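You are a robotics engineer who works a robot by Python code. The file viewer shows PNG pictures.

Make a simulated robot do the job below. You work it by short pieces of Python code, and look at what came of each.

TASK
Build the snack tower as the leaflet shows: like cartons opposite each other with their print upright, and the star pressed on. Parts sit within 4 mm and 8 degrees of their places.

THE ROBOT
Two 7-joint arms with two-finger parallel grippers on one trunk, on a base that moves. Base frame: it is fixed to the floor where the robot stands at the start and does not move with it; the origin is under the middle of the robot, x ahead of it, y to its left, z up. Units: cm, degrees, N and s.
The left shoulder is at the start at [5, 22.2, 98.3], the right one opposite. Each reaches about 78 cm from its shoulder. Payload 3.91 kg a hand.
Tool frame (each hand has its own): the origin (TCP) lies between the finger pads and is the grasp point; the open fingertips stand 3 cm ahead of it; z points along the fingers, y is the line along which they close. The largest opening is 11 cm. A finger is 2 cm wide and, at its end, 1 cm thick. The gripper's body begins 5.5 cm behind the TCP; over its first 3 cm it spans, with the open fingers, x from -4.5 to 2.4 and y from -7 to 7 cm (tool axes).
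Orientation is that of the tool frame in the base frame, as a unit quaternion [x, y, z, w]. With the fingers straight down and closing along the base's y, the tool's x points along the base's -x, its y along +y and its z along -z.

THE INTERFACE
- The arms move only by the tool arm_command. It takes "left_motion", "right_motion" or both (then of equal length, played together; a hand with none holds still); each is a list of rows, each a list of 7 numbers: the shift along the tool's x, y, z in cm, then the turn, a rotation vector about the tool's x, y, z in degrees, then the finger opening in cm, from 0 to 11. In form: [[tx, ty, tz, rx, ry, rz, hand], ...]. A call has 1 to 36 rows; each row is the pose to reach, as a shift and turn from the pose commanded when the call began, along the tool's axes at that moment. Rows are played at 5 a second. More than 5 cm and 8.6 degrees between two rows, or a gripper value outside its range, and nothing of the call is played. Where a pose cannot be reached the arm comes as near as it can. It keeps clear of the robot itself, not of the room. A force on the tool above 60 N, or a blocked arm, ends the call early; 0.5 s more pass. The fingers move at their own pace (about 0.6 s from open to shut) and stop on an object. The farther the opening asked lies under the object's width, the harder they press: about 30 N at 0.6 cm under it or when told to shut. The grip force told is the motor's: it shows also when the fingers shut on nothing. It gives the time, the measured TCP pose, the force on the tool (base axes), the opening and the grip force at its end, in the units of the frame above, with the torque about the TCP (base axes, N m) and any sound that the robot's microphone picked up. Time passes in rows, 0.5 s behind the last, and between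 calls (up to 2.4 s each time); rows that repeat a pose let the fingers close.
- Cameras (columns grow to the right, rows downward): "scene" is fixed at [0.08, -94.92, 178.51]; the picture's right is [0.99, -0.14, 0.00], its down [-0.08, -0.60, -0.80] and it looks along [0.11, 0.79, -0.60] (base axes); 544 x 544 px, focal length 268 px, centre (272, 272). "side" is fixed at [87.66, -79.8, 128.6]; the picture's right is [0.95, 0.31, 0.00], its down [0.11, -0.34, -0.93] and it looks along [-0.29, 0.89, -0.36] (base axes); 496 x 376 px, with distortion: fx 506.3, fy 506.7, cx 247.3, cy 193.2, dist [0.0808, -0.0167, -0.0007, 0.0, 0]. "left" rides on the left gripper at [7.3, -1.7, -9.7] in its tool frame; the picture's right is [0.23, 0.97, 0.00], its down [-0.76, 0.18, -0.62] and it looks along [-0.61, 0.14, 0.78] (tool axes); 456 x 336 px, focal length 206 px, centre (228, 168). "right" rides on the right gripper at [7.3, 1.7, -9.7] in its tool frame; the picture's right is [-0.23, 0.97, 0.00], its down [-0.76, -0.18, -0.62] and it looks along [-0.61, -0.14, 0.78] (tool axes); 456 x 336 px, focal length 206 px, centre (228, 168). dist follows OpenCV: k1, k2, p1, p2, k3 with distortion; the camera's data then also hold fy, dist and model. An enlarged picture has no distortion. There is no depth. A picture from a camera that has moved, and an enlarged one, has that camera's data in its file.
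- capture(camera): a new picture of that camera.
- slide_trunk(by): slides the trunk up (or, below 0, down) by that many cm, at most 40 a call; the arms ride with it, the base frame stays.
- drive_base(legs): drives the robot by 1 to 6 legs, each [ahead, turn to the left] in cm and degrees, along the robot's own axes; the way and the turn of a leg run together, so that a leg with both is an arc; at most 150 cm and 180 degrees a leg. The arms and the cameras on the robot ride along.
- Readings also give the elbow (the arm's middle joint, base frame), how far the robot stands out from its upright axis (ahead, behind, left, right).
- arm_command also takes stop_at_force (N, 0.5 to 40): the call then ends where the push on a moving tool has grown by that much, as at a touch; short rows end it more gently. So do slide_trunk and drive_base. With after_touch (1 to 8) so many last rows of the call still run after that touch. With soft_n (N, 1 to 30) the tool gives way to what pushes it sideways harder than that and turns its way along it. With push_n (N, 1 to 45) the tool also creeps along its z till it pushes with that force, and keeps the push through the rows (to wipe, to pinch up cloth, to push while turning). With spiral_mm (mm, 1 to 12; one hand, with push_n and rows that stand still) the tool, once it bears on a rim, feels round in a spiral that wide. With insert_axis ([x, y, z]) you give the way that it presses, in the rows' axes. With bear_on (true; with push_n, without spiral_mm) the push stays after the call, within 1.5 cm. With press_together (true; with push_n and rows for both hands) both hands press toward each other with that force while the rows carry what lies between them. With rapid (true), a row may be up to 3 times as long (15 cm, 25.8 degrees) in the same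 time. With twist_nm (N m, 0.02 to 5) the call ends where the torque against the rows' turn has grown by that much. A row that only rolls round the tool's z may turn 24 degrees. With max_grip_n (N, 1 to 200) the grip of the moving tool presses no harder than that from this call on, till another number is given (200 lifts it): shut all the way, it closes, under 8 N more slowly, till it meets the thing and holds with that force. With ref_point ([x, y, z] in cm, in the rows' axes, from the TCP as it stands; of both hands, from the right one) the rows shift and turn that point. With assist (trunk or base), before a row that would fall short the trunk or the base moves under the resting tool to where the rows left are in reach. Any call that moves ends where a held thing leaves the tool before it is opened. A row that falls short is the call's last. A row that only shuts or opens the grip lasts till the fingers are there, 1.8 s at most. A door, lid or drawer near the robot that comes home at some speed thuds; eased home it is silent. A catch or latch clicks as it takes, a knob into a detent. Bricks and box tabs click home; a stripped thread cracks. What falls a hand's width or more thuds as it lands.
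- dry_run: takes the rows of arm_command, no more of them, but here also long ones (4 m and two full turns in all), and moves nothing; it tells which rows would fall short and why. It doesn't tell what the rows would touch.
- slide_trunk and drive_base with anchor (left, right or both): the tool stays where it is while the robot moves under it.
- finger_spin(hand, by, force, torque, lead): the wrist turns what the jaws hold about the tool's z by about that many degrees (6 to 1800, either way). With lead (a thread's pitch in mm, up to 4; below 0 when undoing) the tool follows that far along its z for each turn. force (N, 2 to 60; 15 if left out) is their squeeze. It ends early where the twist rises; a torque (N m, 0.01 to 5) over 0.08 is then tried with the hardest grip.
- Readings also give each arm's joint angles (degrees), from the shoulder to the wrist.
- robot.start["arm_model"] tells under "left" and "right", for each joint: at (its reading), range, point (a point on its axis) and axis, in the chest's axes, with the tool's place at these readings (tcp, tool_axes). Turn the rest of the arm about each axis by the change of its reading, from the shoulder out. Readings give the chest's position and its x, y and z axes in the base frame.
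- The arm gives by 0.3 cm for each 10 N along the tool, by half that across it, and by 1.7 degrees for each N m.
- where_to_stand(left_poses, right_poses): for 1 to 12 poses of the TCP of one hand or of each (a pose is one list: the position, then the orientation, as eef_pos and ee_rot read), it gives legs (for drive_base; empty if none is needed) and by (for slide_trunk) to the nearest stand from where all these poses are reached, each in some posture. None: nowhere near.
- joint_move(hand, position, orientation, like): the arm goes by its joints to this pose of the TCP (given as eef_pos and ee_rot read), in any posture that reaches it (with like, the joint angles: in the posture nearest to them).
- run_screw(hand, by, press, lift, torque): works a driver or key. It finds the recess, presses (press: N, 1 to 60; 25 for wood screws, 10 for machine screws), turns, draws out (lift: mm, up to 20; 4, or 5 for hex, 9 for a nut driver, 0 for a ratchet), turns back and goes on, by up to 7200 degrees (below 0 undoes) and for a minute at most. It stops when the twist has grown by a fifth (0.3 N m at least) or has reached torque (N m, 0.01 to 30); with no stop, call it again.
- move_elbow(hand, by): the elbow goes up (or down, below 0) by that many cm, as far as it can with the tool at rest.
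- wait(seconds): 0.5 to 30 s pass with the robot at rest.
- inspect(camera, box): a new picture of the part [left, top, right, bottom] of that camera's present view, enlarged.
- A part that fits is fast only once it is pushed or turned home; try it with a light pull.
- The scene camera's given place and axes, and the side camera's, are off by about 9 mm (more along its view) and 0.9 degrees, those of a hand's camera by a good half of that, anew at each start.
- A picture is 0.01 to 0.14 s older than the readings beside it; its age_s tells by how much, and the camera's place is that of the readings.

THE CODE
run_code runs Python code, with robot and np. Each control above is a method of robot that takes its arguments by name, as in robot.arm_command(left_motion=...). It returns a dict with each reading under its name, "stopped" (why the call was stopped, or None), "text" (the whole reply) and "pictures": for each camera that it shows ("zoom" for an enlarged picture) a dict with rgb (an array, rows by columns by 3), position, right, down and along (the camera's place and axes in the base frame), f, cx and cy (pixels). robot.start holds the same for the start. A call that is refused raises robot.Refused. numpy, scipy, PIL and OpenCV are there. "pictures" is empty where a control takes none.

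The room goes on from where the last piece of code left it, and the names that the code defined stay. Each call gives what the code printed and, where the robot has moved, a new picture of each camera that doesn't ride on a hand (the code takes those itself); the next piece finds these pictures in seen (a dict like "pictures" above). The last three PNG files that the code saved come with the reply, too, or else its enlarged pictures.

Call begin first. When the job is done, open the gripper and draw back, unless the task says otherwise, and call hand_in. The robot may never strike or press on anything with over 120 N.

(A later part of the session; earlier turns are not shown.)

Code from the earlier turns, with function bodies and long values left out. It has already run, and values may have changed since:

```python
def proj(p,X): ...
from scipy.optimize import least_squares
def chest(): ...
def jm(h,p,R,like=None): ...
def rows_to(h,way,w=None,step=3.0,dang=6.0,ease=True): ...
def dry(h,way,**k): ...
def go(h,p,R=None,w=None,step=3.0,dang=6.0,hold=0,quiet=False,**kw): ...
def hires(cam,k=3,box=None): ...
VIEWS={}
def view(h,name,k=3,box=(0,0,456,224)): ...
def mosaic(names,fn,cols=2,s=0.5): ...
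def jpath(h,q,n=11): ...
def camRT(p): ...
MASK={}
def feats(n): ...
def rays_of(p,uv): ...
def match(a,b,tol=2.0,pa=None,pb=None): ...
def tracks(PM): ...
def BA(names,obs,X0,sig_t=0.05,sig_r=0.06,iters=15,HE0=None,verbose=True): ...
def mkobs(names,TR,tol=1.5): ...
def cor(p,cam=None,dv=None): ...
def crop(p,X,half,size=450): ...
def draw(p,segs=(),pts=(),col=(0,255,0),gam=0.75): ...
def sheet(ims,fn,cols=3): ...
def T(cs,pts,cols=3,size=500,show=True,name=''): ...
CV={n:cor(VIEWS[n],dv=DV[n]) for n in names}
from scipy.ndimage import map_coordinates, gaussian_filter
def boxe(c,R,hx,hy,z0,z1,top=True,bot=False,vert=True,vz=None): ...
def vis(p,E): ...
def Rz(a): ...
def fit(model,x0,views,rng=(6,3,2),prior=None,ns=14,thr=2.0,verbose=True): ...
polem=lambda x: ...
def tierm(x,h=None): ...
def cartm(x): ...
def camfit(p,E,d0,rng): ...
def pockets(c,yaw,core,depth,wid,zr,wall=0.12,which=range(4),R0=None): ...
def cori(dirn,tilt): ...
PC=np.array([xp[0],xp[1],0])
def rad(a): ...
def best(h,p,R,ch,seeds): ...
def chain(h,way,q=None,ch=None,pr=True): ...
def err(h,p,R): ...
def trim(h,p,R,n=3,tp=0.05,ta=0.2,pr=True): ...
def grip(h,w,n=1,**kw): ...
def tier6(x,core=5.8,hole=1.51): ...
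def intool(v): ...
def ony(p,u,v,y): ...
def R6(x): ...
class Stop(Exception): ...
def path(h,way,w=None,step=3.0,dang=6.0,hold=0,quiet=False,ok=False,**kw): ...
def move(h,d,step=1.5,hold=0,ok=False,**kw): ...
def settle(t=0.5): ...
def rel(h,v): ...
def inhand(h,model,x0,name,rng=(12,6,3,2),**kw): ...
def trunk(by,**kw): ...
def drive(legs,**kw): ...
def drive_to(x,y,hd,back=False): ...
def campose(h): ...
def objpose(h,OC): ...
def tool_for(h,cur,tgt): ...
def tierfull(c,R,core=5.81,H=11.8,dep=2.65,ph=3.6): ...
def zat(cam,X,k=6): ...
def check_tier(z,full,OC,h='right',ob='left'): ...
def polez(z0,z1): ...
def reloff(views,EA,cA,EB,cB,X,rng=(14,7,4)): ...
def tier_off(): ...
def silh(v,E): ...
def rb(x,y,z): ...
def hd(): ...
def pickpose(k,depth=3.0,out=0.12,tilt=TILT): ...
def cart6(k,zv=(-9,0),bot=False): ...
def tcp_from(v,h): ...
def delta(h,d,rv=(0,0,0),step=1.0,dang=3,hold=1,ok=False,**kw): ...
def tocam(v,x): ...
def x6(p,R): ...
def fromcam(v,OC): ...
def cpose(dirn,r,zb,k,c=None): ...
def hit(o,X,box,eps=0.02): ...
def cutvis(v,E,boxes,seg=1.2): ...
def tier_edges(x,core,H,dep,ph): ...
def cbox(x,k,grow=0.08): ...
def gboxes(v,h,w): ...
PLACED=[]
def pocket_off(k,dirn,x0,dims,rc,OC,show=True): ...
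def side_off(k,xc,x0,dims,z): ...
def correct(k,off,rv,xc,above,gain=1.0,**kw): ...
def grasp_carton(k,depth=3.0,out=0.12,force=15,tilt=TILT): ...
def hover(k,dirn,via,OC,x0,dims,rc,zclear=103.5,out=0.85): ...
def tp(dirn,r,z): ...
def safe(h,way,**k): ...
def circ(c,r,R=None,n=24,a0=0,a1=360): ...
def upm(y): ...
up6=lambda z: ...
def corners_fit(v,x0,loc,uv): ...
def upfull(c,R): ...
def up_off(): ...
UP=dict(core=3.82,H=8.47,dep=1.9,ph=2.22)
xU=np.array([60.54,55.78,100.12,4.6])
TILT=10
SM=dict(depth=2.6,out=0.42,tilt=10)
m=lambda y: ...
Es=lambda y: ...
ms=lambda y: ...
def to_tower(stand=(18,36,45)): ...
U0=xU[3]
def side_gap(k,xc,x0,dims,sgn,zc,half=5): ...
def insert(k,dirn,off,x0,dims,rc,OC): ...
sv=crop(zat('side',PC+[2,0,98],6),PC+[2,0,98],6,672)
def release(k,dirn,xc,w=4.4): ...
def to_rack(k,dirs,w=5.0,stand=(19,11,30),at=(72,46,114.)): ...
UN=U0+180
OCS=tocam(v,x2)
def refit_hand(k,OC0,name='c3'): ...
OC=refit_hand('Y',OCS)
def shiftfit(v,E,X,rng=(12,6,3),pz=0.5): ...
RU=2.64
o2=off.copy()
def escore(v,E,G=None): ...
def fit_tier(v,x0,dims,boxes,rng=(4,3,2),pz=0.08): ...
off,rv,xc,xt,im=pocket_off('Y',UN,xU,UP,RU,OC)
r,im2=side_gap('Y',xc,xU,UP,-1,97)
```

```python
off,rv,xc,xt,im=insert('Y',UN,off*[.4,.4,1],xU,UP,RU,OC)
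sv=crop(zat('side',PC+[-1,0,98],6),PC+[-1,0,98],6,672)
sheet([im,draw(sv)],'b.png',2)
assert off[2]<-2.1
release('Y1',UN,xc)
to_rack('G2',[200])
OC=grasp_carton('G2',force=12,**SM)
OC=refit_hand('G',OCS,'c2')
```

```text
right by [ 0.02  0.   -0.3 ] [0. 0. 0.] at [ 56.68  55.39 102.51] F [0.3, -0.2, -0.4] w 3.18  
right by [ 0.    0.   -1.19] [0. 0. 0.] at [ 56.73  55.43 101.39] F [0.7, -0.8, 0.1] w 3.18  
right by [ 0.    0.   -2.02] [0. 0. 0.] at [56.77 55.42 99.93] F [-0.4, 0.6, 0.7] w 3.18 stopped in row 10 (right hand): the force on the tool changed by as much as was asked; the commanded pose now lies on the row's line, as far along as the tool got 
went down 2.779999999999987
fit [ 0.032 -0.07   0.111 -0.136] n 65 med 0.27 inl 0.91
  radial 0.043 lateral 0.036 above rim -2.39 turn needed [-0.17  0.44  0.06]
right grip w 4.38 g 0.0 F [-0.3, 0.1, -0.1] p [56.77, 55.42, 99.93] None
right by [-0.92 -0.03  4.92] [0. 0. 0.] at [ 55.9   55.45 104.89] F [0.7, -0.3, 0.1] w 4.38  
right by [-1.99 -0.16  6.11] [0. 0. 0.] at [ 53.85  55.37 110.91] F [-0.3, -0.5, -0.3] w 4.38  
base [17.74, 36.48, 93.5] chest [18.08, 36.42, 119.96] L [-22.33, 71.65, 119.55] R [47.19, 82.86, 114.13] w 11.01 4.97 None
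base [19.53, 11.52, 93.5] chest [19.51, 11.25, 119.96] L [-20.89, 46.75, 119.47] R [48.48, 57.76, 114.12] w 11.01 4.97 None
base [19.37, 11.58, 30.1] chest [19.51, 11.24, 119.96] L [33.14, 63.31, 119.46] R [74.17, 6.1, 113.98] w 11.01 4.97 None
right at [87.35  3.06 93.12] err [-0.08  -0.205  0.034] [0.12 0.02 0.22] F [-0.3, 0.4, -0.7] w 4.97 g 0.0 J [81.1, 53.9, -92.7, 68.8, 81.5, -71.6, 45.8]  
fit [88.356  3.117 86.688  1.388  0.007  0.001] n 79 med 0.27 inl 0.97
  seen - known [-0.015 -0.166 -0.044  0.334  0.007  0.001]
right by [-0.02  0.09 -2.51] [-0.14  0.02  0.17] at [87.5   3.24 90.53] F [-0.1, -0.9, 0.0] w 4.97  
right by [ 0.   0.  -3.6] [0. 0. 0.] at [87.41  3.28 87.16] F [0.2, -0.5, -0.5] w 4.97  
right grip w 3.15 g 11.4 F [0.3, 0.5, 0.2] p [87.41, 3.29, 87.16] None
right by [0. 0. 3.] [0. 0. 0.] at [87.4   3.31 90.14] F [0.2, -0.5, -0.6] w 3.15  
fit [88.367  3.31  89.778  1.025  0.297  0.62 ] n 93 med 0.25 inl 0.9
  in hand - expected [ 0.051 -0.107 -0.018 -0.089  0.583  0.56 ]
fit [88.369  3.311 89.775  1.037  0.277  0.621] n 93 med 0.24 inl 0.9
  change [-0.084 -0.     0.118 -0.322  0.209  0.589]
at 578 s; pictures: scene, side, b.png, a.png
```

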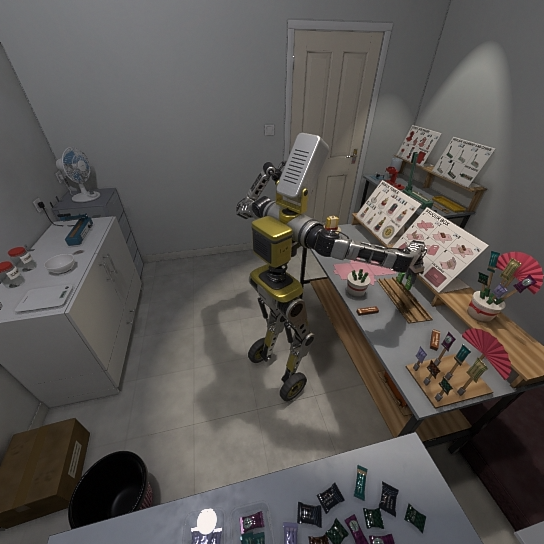

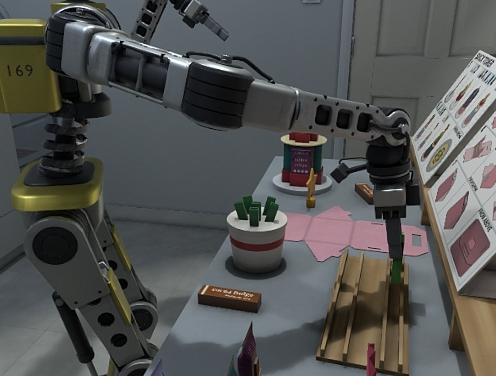

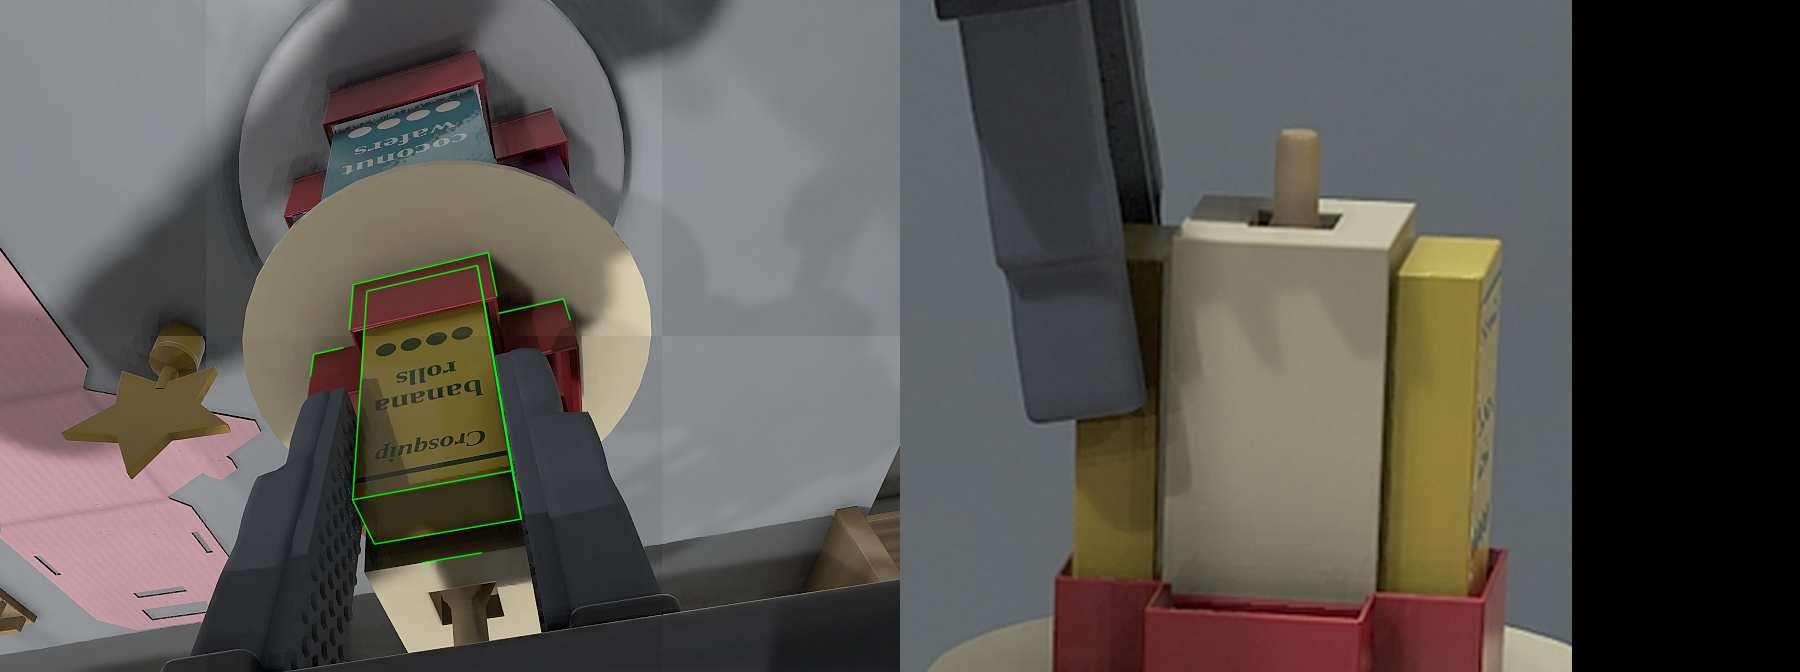

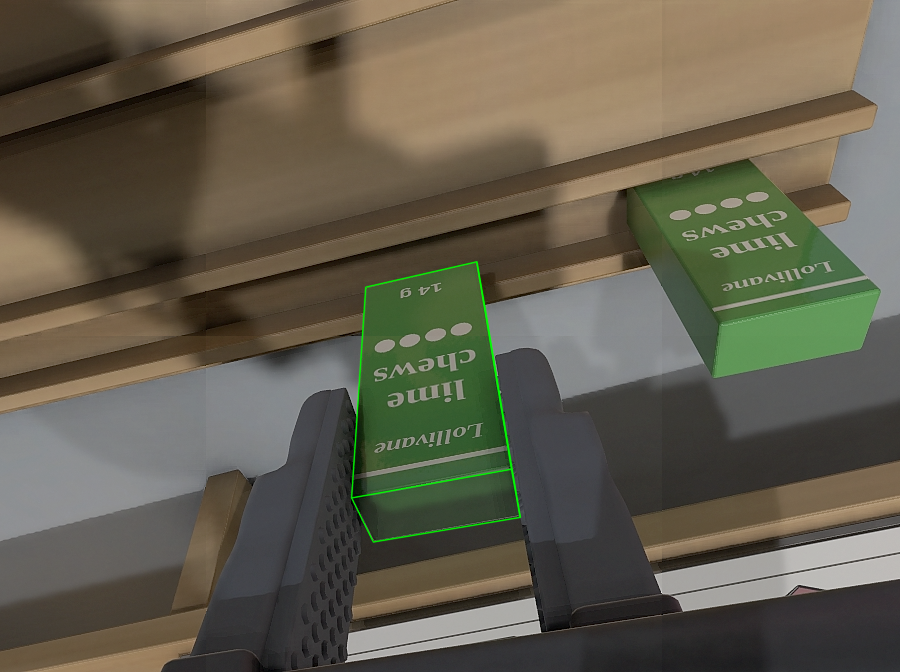

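```python
to_tower()
UR=U0+270
off,rv,xc,xt,im=hover('G',UR,[(np.array([66,48,113.]),cori(250,TILT))],OC,xU,UP,RU,zclear=104,out=0.9)
o2=off.copy(); o2[:2]-=0.15*rad(UR)[:2]
correct('G',o2,rv*0.7,xc,0.7)
off,rv,xc,xt,im=pocket_off('G',UR,xU,UP,RU,OC)
correct('G',off,rv*0,xc,0.45,gain=0.9)
off,rv,xc,xt,im=pocket_off('G',UR,xU,UP,RU,OC)
sv=crop(zat('side',PC+[0,-2,98],6),PC+[0,-2,98],6,672)
sheet([im,draw(sv)],'a.png',2)
```

```text
right by [ 0.    0.   10.86] [0. 0. 0.] at [ 87.4    3.14 101.1 ] F [0.2, -1.4, -0.2] w 3.15  
base [19.7, 11.41, 93.8] chest [19.63, 11.41, 120.76] L [-21.06, 46.4, 119.56] R [43.99, 61.06, 113.74] w 11.01 3.15 None
base [17.77, 35.84, 93.7] chest [17.88, 36.03, 120.8] L [-22.68, 71.3, 119.33] R [42.42, 85.75, 113.61] w 11.01 3.15 None
base [17.64, 35.88, 44.8] chest [17.88, 35.77, 120.71] L [17.85, 89.53, 119.41] R [71.55, 49.88, 113.82] w 11.01 3.15 None
right p [ 71.55  49.88 113.82] q [-0.138  0.987  0.01   0.087] F [0.1, -0.2, 0.3] w 3.15 g 11.4 J [101.5, 52.4, -83.4, 96.3, 89.1, -102.1, 72.2] elb [66.88, 21.42, 124.84]
base [17.64, 35.88, 44.8] chest [17.88, 35.77, 120.71] out [52.0, 29.3, 55.3, 51.1] stopped None t 590.5
right at [ 60.64  51.16 103.16] err [-0.249 -0.069  0.043] [-0.2  -0.1   0.04] F [0.8, 0.5, -0.8] w 3.15 g 11.9 J [83.6, 56.2, -81.9, 117.3, 85.5, -84.0, 10.8]  
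fit [ 0.194  0.031  0.295 -0.316] n 62 med 0.34 inl 0.98
  radial 0.905 lateral -0.083 above rim 0.78 turn needed [ 0.23  0.15 -0.22]
right by [ 0.04  0.74 -0.08] [ 0.16  0.11 -0.15] at [ 60.77  51.77 102.88] F [-0.5, 0.2, -0.3] w 3.15  
fit [ 0.099 -0.166  0.111 -0.395] n 72 med 0.26 inl 0.99
  radial 0.135 lateral -0.027 above rim 0.58 turn needed [ 0.19  0.06 -0.37]
right by [ 0.02  0.12 -0.13] [ 0.  0. -0.] at [ 60.87  52.12 102.89] F [-0.1, 0.1, 0.3] w 3.15  
fit [ 0.071 -0.085  0.273 -0.168] n 72 med 0.27 inl 0.96
  radial 0.022 lateral 0.085 above rim 0.48 turn needed [ 0.11  0.19 -0.27]
at 602 s; pictures: scene, side, a.png
```

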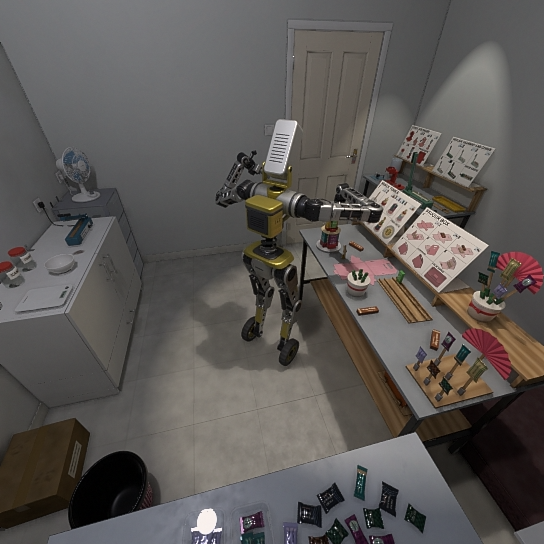

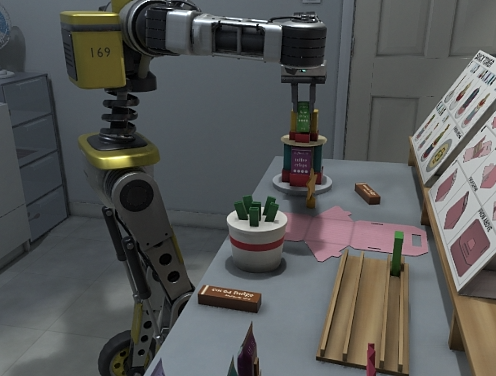

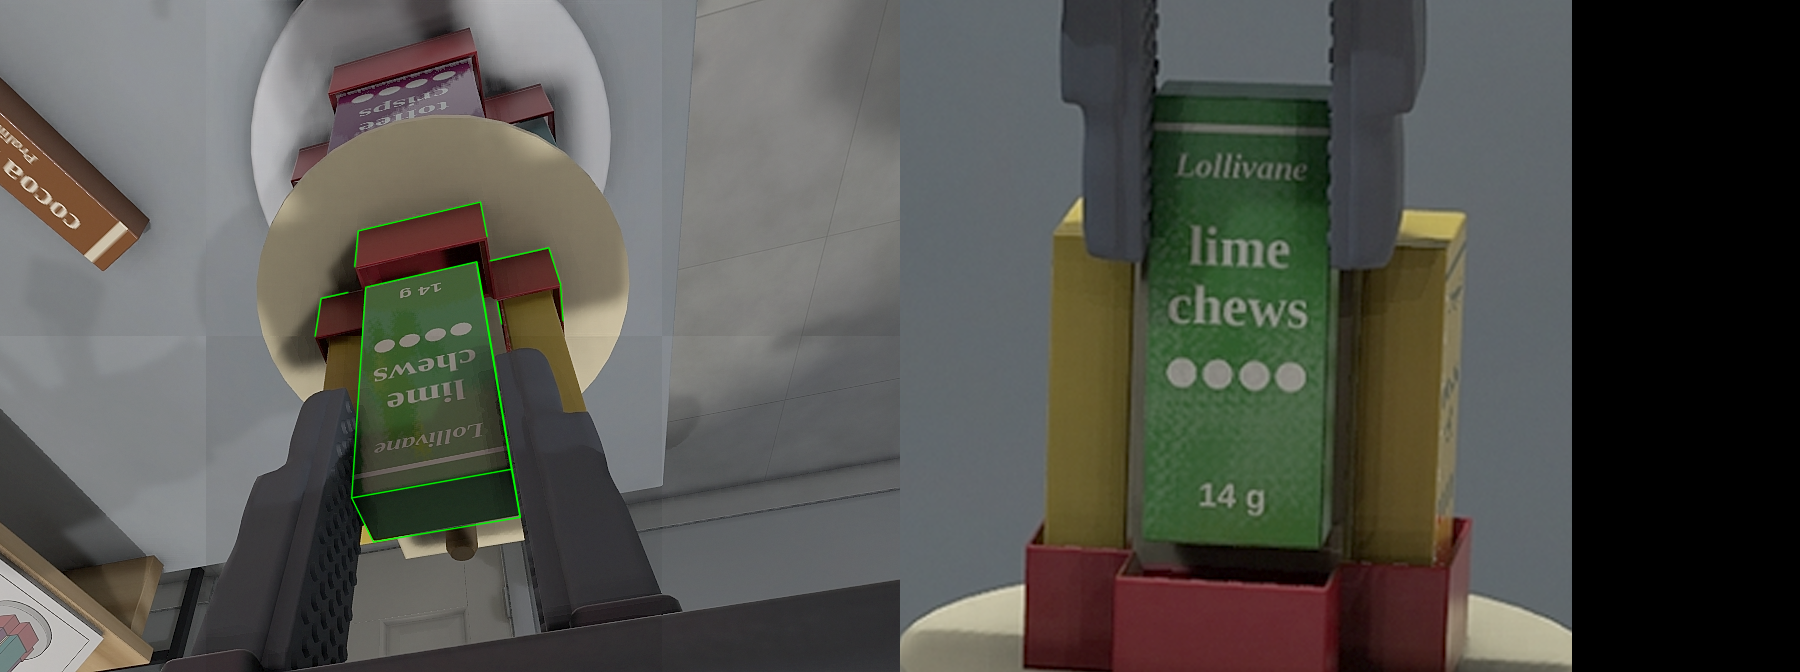

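```python
off,rv,xc,xt,im=insert('G',UR,off*[1.15,1,1],xU,UP,RU,OC)
sv=crop(zat('side',PC+[0,-2,98],6),PC+[0,-2,98],6,672)
sheet([im,draw(sv)],'b.png',2)
assert off[2]<-2.1
release('G2',UR,xc)
to_rack('G1',[200])
OC=grasp_carton('G1',force=12,**SM)
OC=refit_hand('G',OCS,'c2')
```

```text
right by [-0.08  0.01 -0.3 ] [0. 0. 0.] at [ 60.68  52.1  102.56] F [0.8, -0.6, 0.5] w 3.15  
right by [ 0.    0.   -1.18] [0. 0. 0.] at [ 60.86  52.19 101.37] F [-0.4, -0.7, 0.5] w 3.15  
right by [ 0.    0.   -2.02] [0. 0. 0.] at [60.69 52.   99.93] F [-0.4, 0.5, 0.1] w 3.15 stopped in row 10 (right hand): the force on the tool changed by as much as was asked; the commanded pose now lies on the row's line, as far along as the tool got 
went down 2.9599999999999937
fit [ 0.116 -0.079  0.25  -0.117] n 65 med 0.46 inl 0.98
  radial -0.031 lateral -0.000 above rim -2.39 turn needed [ 0.2   0.01 -0.05]
right grip w 4.38 g 0.1 F [-0.5, 1.0, -0.1] p [60.68, 52.0, 99.93] None
right by [ 0.01 -0.89  4.92] [0. 0. 0.] at [ 60.75  51.24 104.83] F [-0.6, 0.0, 0.4] w 4.38  
right by [ 0.16 -1.99  6.17] [0. 0. 0.] at [ 61.01  49.09 111.15] F [0.0, -0.5, -0.2] w 4.38  
base [17.88, 35.49, 92.6] chest [17.95, 35.81, 121.63] L [-22.14, 71.64, 119.49] R [46.29, 82.93, 113.92] w 11.01 4.96 None
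base [19.6, 10.91, 92.8] chest [19.3, 10.75, 121.5] L [-20.91, 46.47, 119.41] R [47.58, 57.92, 114.02] w 11.01 4.96 None
base [19.24, 10.76, 30.3] chest [19.31, 10.74, 121.5] L [32.64, 62.82, 119.35] R [74.22, 7.11, 113.77] w 11.01 4.96 None
right at [87.14 11.28 93.18] err [-0.113  0.004  0.102] [-0.14 -0.1   0.44] F [0.7, 0.2, -0.3] w 4.96 g 0.1 J [74.3, 39.5, -80.4, 59.0, 72.2, -76.8, 49.2]  
fit [88.282 11.141 86.766  1.023  0.008  0.001] n 79 med 0.29 inl 0.95
  seen - known [ 0.088 -0.154  0.042 -0.14   0.008  0.001]
right by [ 0.07 -0.19 -2.6 ] [ 0.06  0.14 -0.37] at [87.24 11.22 90.42] F [-2.0, -0.3, -0.7] w 4.96  
right by [ 0.   0.  -3.6] [0. 0. 0.] at [87.07 11.15 86.94] F [-0.2, -0.5, -0.7] w 4.96  
right grip w 3.16 g 11.9 F [-0.5, 0.6, -0.9] p [87.08, 11.16, 86.94] None
right by [0. 0. 3.] [0. 0. 0.] at [87.25 11.07 90.04] F [-0.3, 0.5, -0.7] w 3.16  
fit [87.909 11.049 89.973  1.082  0.516 -3.163] n 79 med 0.16 inl 0.89
  in hand - expected [-0.355 -0.109  0.119  0.2    0.665 -2.863]
Traceback (most recent call last):
  File "code103", line 8, in <module>
    OC=grasp_carton('G1',force=12,**SM)
  File "code68", line 17, in grasp_carton
    assert np.abs(x2-x1)[:3].max()<0.4 and np.abs(x2-x1)[3:].max()<2
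           ^^^^^^^^^^^^^^^^^^^^^^^^^^^^^^^^^^^^^^^^^^^^^^^^^^^^^^^^^
AssertionError
at 632 s; pictures: scene, side, b.png, a.png
```

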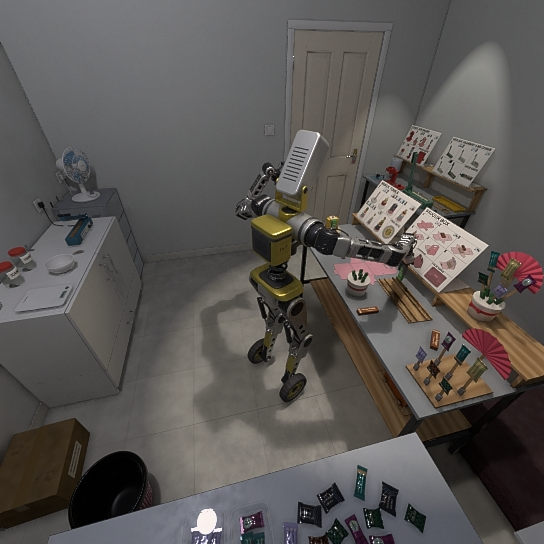

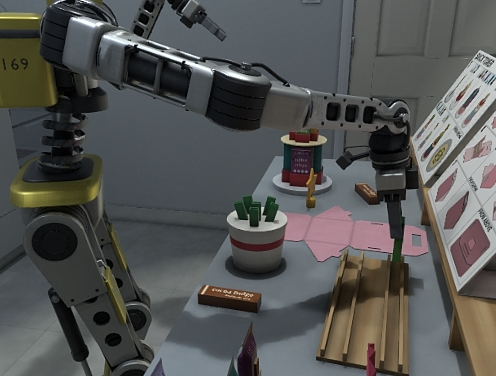

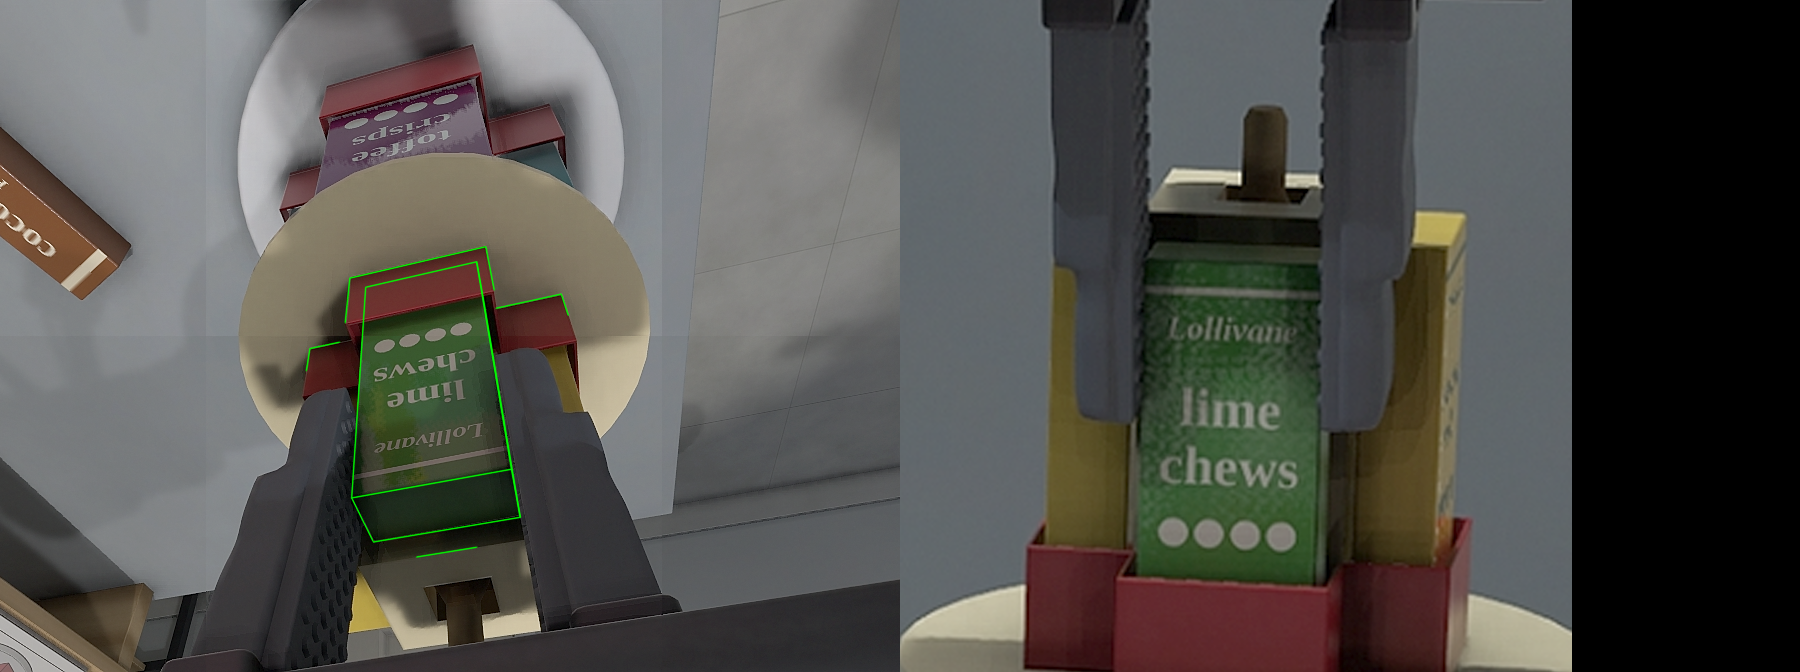

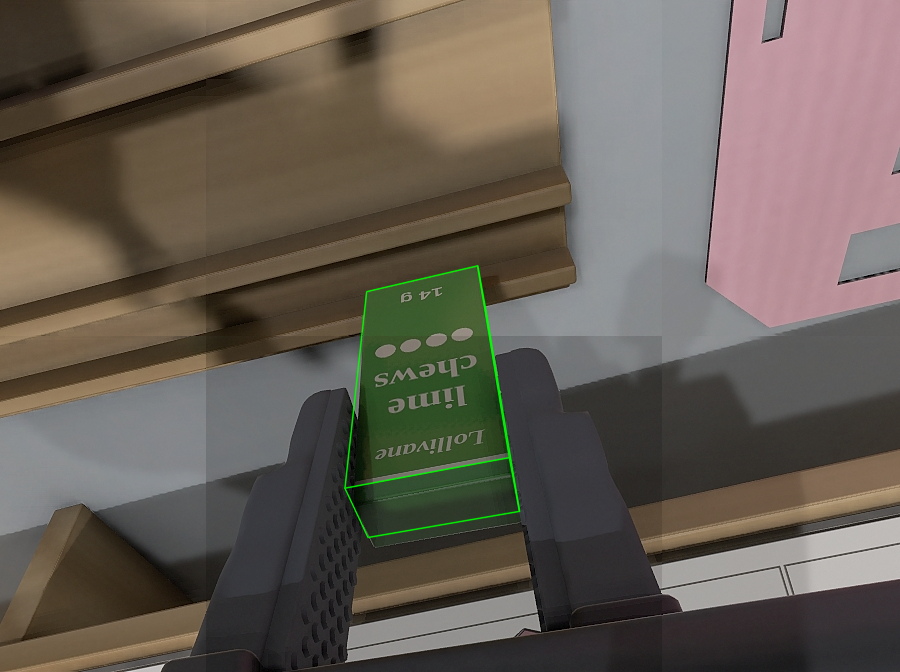

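```python
v=cor(VIEWS['c2']); x1=fromcam(v,OCS)
loc=np.array([[-.745,-1.6,0],[-.745,1.6,0],[.745,-1.6,0],[.745,1.6,0],[-.745,-1.6,-8],[-.745,1.6,-8]])
uv=np.array([(353,503),(511,473),(374,547),(520,521),(367,292),(478,266)])+[250,0]
z=least_squares(lambda z:np.r_[(proj(v,z[:3]+R6(z).apply(loc))-uv).ravel(),(z-x1)[3:]*2],x1).x; print(z-x1)
z=fit(cart6('G',(-8,-3.6),True),z,[v],rng=(3,2),prior=[1,1,1,.3,.1,.15]); print(z-x1); OC=tocam(v,z)
sheet([draw(c,vis(c,cart6('G',(-8,0),True)(z))) for c in [crop(v,z[:3]-[0,0,3],4,700)]],'a.png',1)
to_tower((9,69,14))
UL=U0+90; cur=objpose('right',OC)
way=[(np.array([62,58,113.5]),cori(150,TILT)),tool_for('right',cur,cpose(UL,5,104,'G',xU)),tool_for('right',cur,cpose(UL,2.8,91.6,'G',xU))]
print(dry('right',way)); o=chain('right',way)
```

```text
[-0.007 -0.011  0.165  0.154  0.33   0.297]
fit [88.378 11.051 89.962  0.586  0.39   0.296] n 94 med 0.21 inl 0.93
[-0.024  0.     0.245 -0.543  0.187  0.625]
right by [ 0.    0.   10.96] [0. 0. 0.] at [ 87.31  11.27 100.97] F [-0.3, -0.1, -0.4] w 3.16  
base [19.11, 10.44, 100.2] chest [19.25, 10.75, 121.03] L [-25.17, 40.86, 119.32] R [38.19, 62.95, 114.05] w 11.01 3.16 None
base [8.5, 69.13, 100.5] chest [8.31, 69.05, 121.05] L [-35.78, 99.31, 119.36] R [27.46, 121.12, 113.94] w 11.01 3.16 None
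base [8.06, 69.05, 13.7] chest [8.32, 69.04, 121.05] L [35.88, 115.22, 119.43] R [61.78, 53.27, 113.86] w 11.01 3.16 None
right p [ 61.78  53.27 113.86] q [ 0.133  0.987 -0.012  0.085] F [0.2, -0.1, 0.0] w 3.16 g 12.1 J [94.9, 52.3, -74.8, 96.5, 85.6, -105.8, 72.0] elb [43.46, 31.54, 123.5]
base [8.06, 69.05, 13.7] chest [8.32, 69.04, 121.05] out [51.9, 29.3, 55.1, 51.4] stopped None t 647.6
every row is in reach
[  95.   43.  -76.   92.   84. -108.   91.] 0.0 elb [ 45.  36. 124.] wr [ 59.  60. 132.]
[  97.   34.  -82.   86.   90. -112.  150.] 0.0 elb [ 47.  40. 124.] wr [ 60.  65. 131.]
[ 85.  39. -87.  90.  81. -99. 150.] 0.0 elb [ 46.  38. 119.] wr [ 60.  63. 118.]
at 648 s; pictures: scene, side, a.png
```

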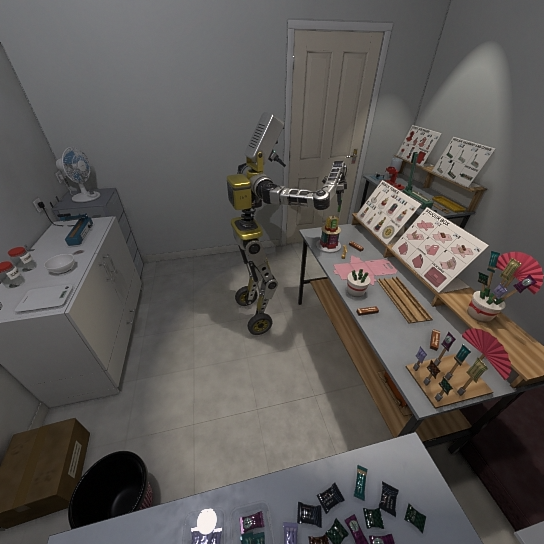

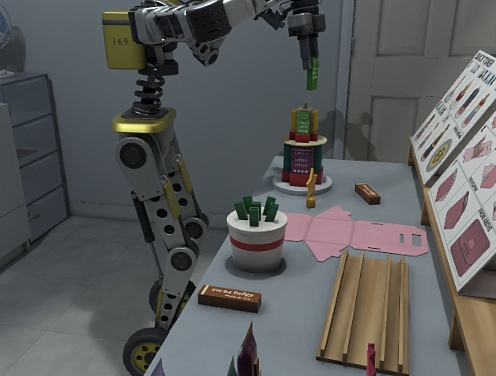

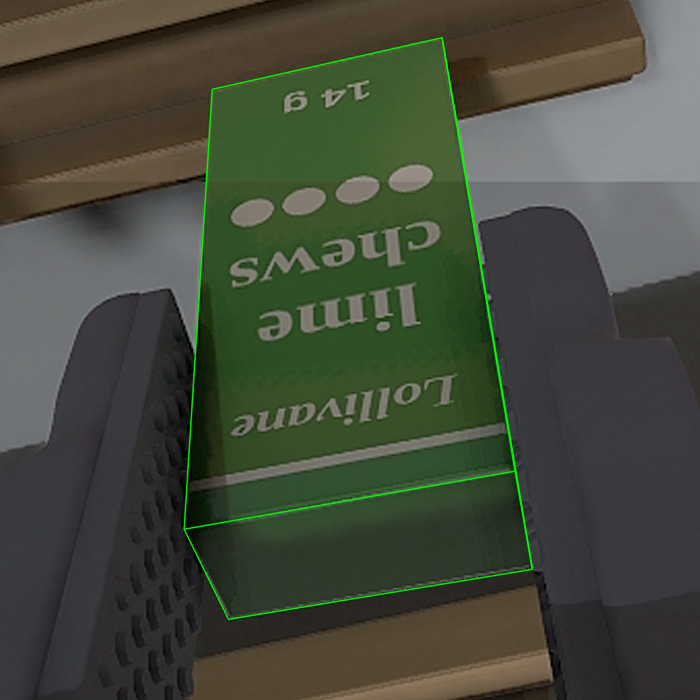

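```python
off,rv,xc,xt,im=hover('G',UL,[(np.array([62,58,113.5]),cori(150,TILT))],OC,xU,UP,RU,zclear=104,out=0.9)
o2=off.copy(); o2[:2]-=0.15*rad(UL)[:2]
correct('G',o2,rv*0.6,xc,0.7)
off,rv,xc,xt,im=pocket_off('G',UL,xU,UP,RU,OC)
correct('G',off,rv*0,xc,0.45,gain=0.9)
off,rv,xc,xt,im=pocket_off('G',UL,xU,UP,RU,OC)
sheet([im],'a.png',1)
```

```text
right at [ 60.23  60.48 103.24] err [-0.084  0.042 -0.027] [ 0.16  0.1  -0.26] F [0.5, 0.4, -0.3] w 3.16 g 12.0 J [99.5, 37.2, -102.2, 90.0, 92.9, -93.2, 151.1]  
fit [-0.179 -0.106  0.129  0.129] n 62 med 0.26 inl 0.95
  radial 1.028 lateral -0.077 above rim 1.06 turn needed [ 0.05 -0.13  0.54]
right by [-0.02 -0.89 -0.36] [ 0.03 -0.08  0.32] at [ 60.3   59.55 102.95] F [0.3, 0.8, -0.2] w 3.16  
fit [ 0.033 -0.178  0.163  0.269] n 70 med 0.33 inl 0.81
  radial 0.170 lateral 0.031 above rim 0.70 turn needed [0.07 0.05 0.08]
right by [ 0.04 -0.15 -0.25] [0. 0. 0.] at [ 60.32  59.4  102.61] F [1.0, 0.0, -1.2] w 3.16  
fit [-0.006 -0.102  0.134  0.351] n 71 med 0.29 inl 0.82
  radial -0.065 lateral -0.027 above rim 0.49 turn needed [ 0.08 -0.07  0.15]
at 657 s; pictures: scene, side, a.png
```

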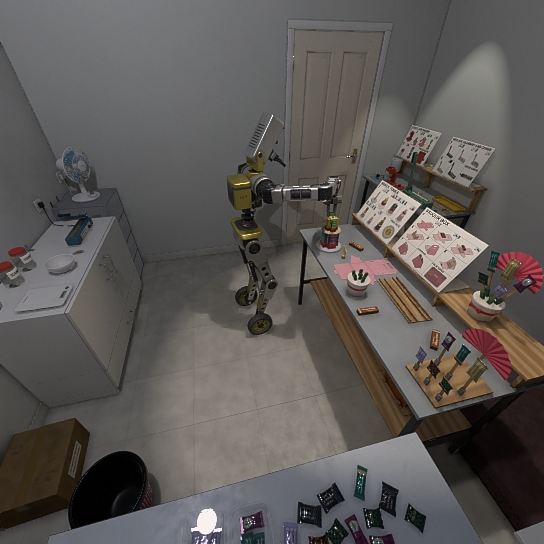

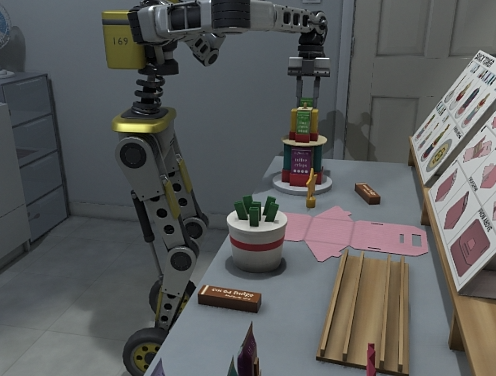

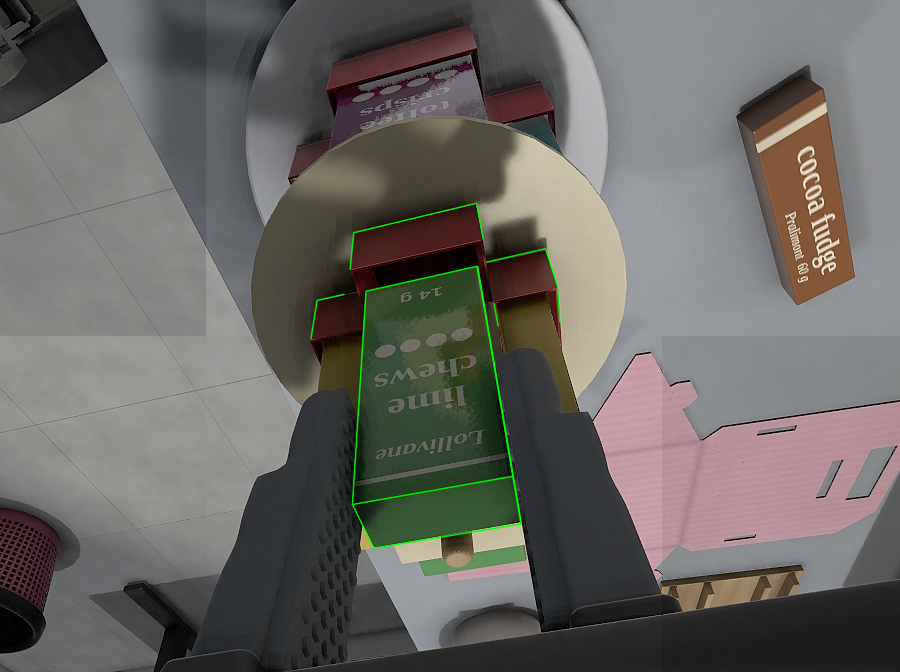

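```python
off,rv,xc,xt,im=insert('G',UL,off*[.7,.7,1],xU,UP,RU,OC)
sheet([im],'a.png',1)
assert off[2]<-2.1
release('G1',UL,xc)
Xs=np.array([66.2,40.5,82.5])
sv=zat('side',Xs,6); scv=zat('scene',Xs,8)
cands=[n for n in VIEWS if n in('p3','p4','l7','l8','s1','s2','s4','s5','r1','r4','r6','o1','l6')]
CS={n:(CV[n] if n in CV else cor(VIEWS[n])) for n in cands}; CS['side']=sv; CS['scene']=scv
print(list(CS))
sheet([crop(CS[n],Xs,6.5,400) for n in CS],'b.png',5)
```

```text
right by [-0.02  0.03 -0.3 ] [0. 0. 0.] at [ 60.51  59.44 102.25] F [0.4, -0.4, 0.3] w 3.16  
right by [ 0.    0.   -1.19] [0. 0. 0.] at [ 60.41  59.53 101.15] F [-0.1, 0.0, -0.3] w 3.16  
right by [ 0.    0.   -2.02] [0. 0. 0.] at [60.27 59.49 99.77] F [-0.3, 0.3, -0.2] w 3.16 stopped in row 10 (right hand): the force on the tool changed by as much as was asked; the commanded pose now lies on the row's line, as far along as the tool got 
went down 2.8400000000000034
fit [-0.05  -0.015  0.179  0.052] n 65 med 0.24 inl 0.91
  radial 0.045 lateral -0.071 above rim -2.37 turn needed [ 0.08 -0.01 -0.13]
right grip w 4.37 g 0.0 F [0.2, -0.1, 0.8] p [60.27, 59.48, 99.76] None
right by [-0.03  0.92  4.91] [0. 0. 0.] at [ 60.3   60.43 104.66] F [-0.3, -0.8, -0.3] w 4.37  
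right by [-0.16  1.99  6.34] [0. 0. 0.] at [ 59.98  62.46 110.96] F [0.3, -0.8, 0.2] w 4.37  
['r1', 'r4', 'r6', 'l6', 'l7', 'l8', 'p3', 'p4', 'o1', 's1', 's2', 's4', 's5', 'side', 'scene']
at 665 s; pictures: scene, side, a.png, b.png
```

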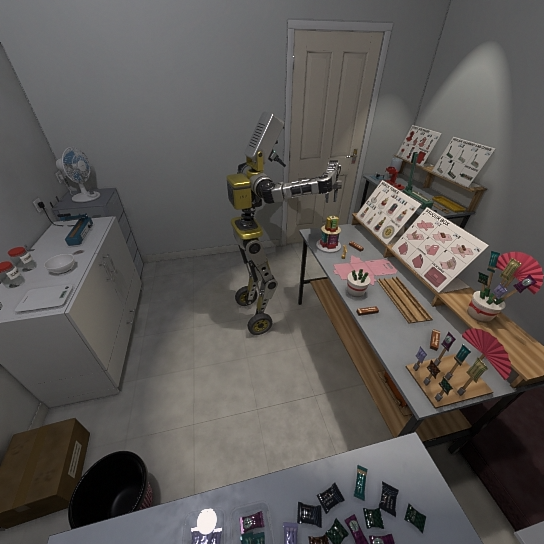

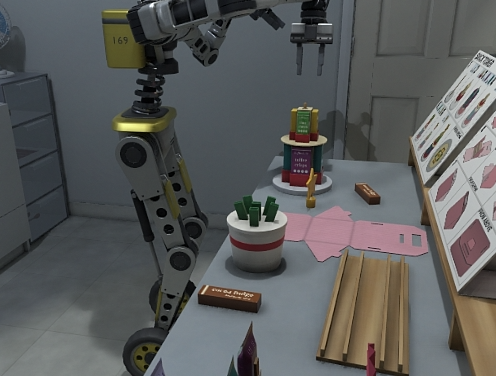

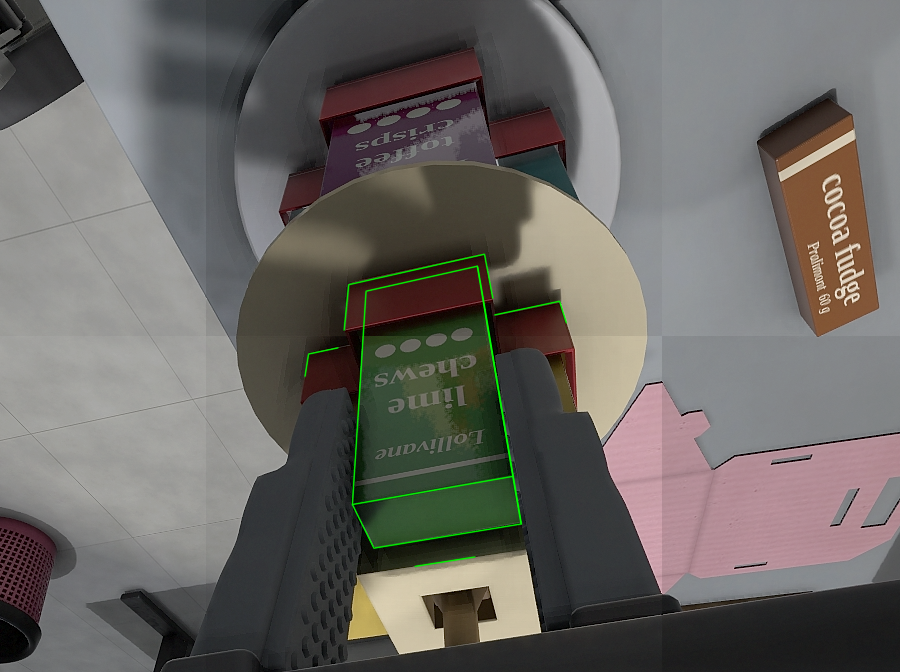

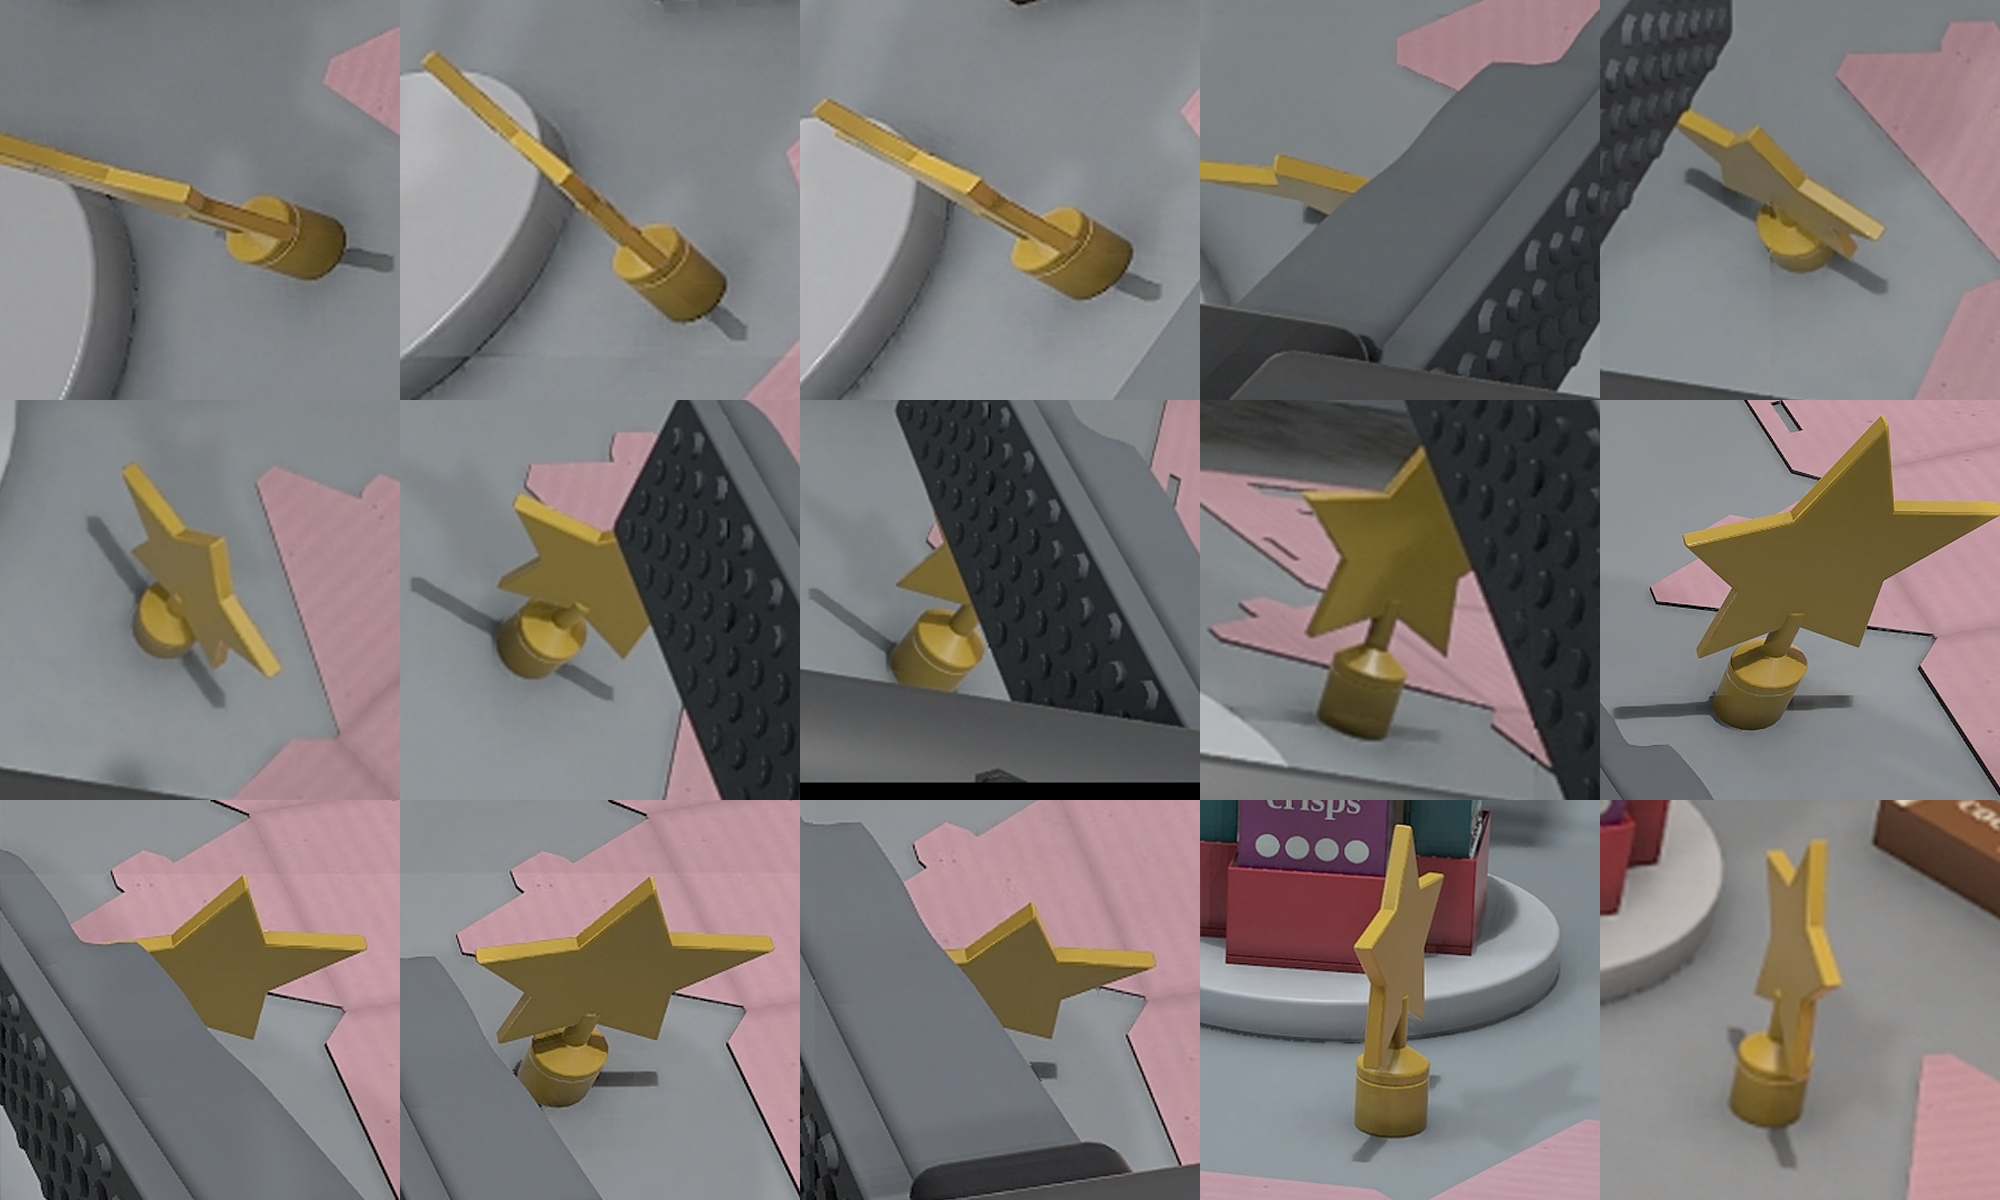

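```python
def star_edges(c,R,Ro,Ri,th,zc,faces=(1,-1)):
    "c: middle of the socket's bottom; plate normal along local x"
    E=[]; nx=R.apply([1,0,0])
    P=[np.array([0,(Ro if i%2==0 else Ri)*np.sin(np.radians(36*i)),zc+(Ro if i%2==0 else Ri)*np.cos(np.radians(36*i))]) for i in range(10)]
    for s in faces:
        for i in range(10):
            a,b=P[i],P[(i+1)%10]; d=b-a; n=np.array([0,-d[2],d[1]]); n/=np.linalg.norm(n)
            if n@((a+b)/2-[0,0,zc])<0: n=-n
            if i in(4,5): 
                if i==4: b=a+(b-a)*.75
                else: a=b+(a-b)*.75
            E.append((c+R.apply(a+[s*th/2,0,0]),c+R.apply(b+[s*th/2,0,0]),[s*nx,R.apply(n)]))
    return E
def cyl_edges(v,c,R,r,z0,z1):
    ax=R.apply([0,0,1]); d=c-v['position']; d-=ax*(d@ax); L=np.linalg.norm(d); d/=L; lat=np.cross(ax,d); s=r/L
    return [(c+r*(k*lat*np.sqrt(1-s*s)-d*s)+ax*z0,c+r*(k*lat*np.sqrt(1-s*s)-d*s)+ax*z1,None) for k in(1,-1)]
cs=[crop(CS[n],Xs,6.5,400) for n in CS]
tipt=T(cs,[(1885,420),(245,879),(652,880),(1031,906),(1403,826),(1813,843)],5,400,name='tip')
ar=T(cs,[(364,941),(772,942),(1153,959),(1362,946),(1833,987),(1878,233),(272,672)],5,400,name='arm -y')
al=T(cs,[(1688,540),(479,955),(1434,876),(1774,851),(1684,118),(130,468),(521,503)],5,400,name='arm +y')
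yaw0=np.degrees(np.arctan2((al-ar)[1],(al-ar)[0]))-90; print(yaw0,np.linalg.norm(al-ar))
sm=lambda y: star_edges(np.array([y[0],y[1],78]),Rz(y[2]),y[3],y[4],y[5],y[6])
vs=[CS[n] for n in('s1','s4','l8','l7','side','r4')]
for q in vs[:2]: q['mask']=MASK['right']*0+255
ys=fit(sm,[tipt[0],tipt[1],yaw0,4.0,1.75,0.5,tipt[2]-78-4.0],vs,rng=(6,4,3,2))
ims=[]
for n in('s1','s4','l8','l7','side','r4'):
    c=crop(CS[n],Xs+[0,0,.7],6.5,600); ims.append(draw(c,vis(c,sm(ys)+cyl_edges(c,np.array([ys[0],ys[1],78]),Rz(0),1.1,0,1.9))))
sheet(ims,'a.png',3)
```

```text
tip [65.942 40.969 88.316] [0.2, 0.12, 0.09, 0.18, 0.04, 0.17]
arm -y [65.519 37.105 85.454] [0.08, 0.14, 0.08, 0.02, 0.11, 0.06, 0.06]
arm +y [66.407 44.577 85.393] [0.04, 0.13, 0.05, 0.22, 0.61, 0.22, 0.12]
-6.783514263213476 7.524181887906844
fit [65.988 40.846 -6.715  4.081  2.049  0.558  6.131] n 644 med 0.44 inl 0.82
at 665 s; pictures: a.png
```

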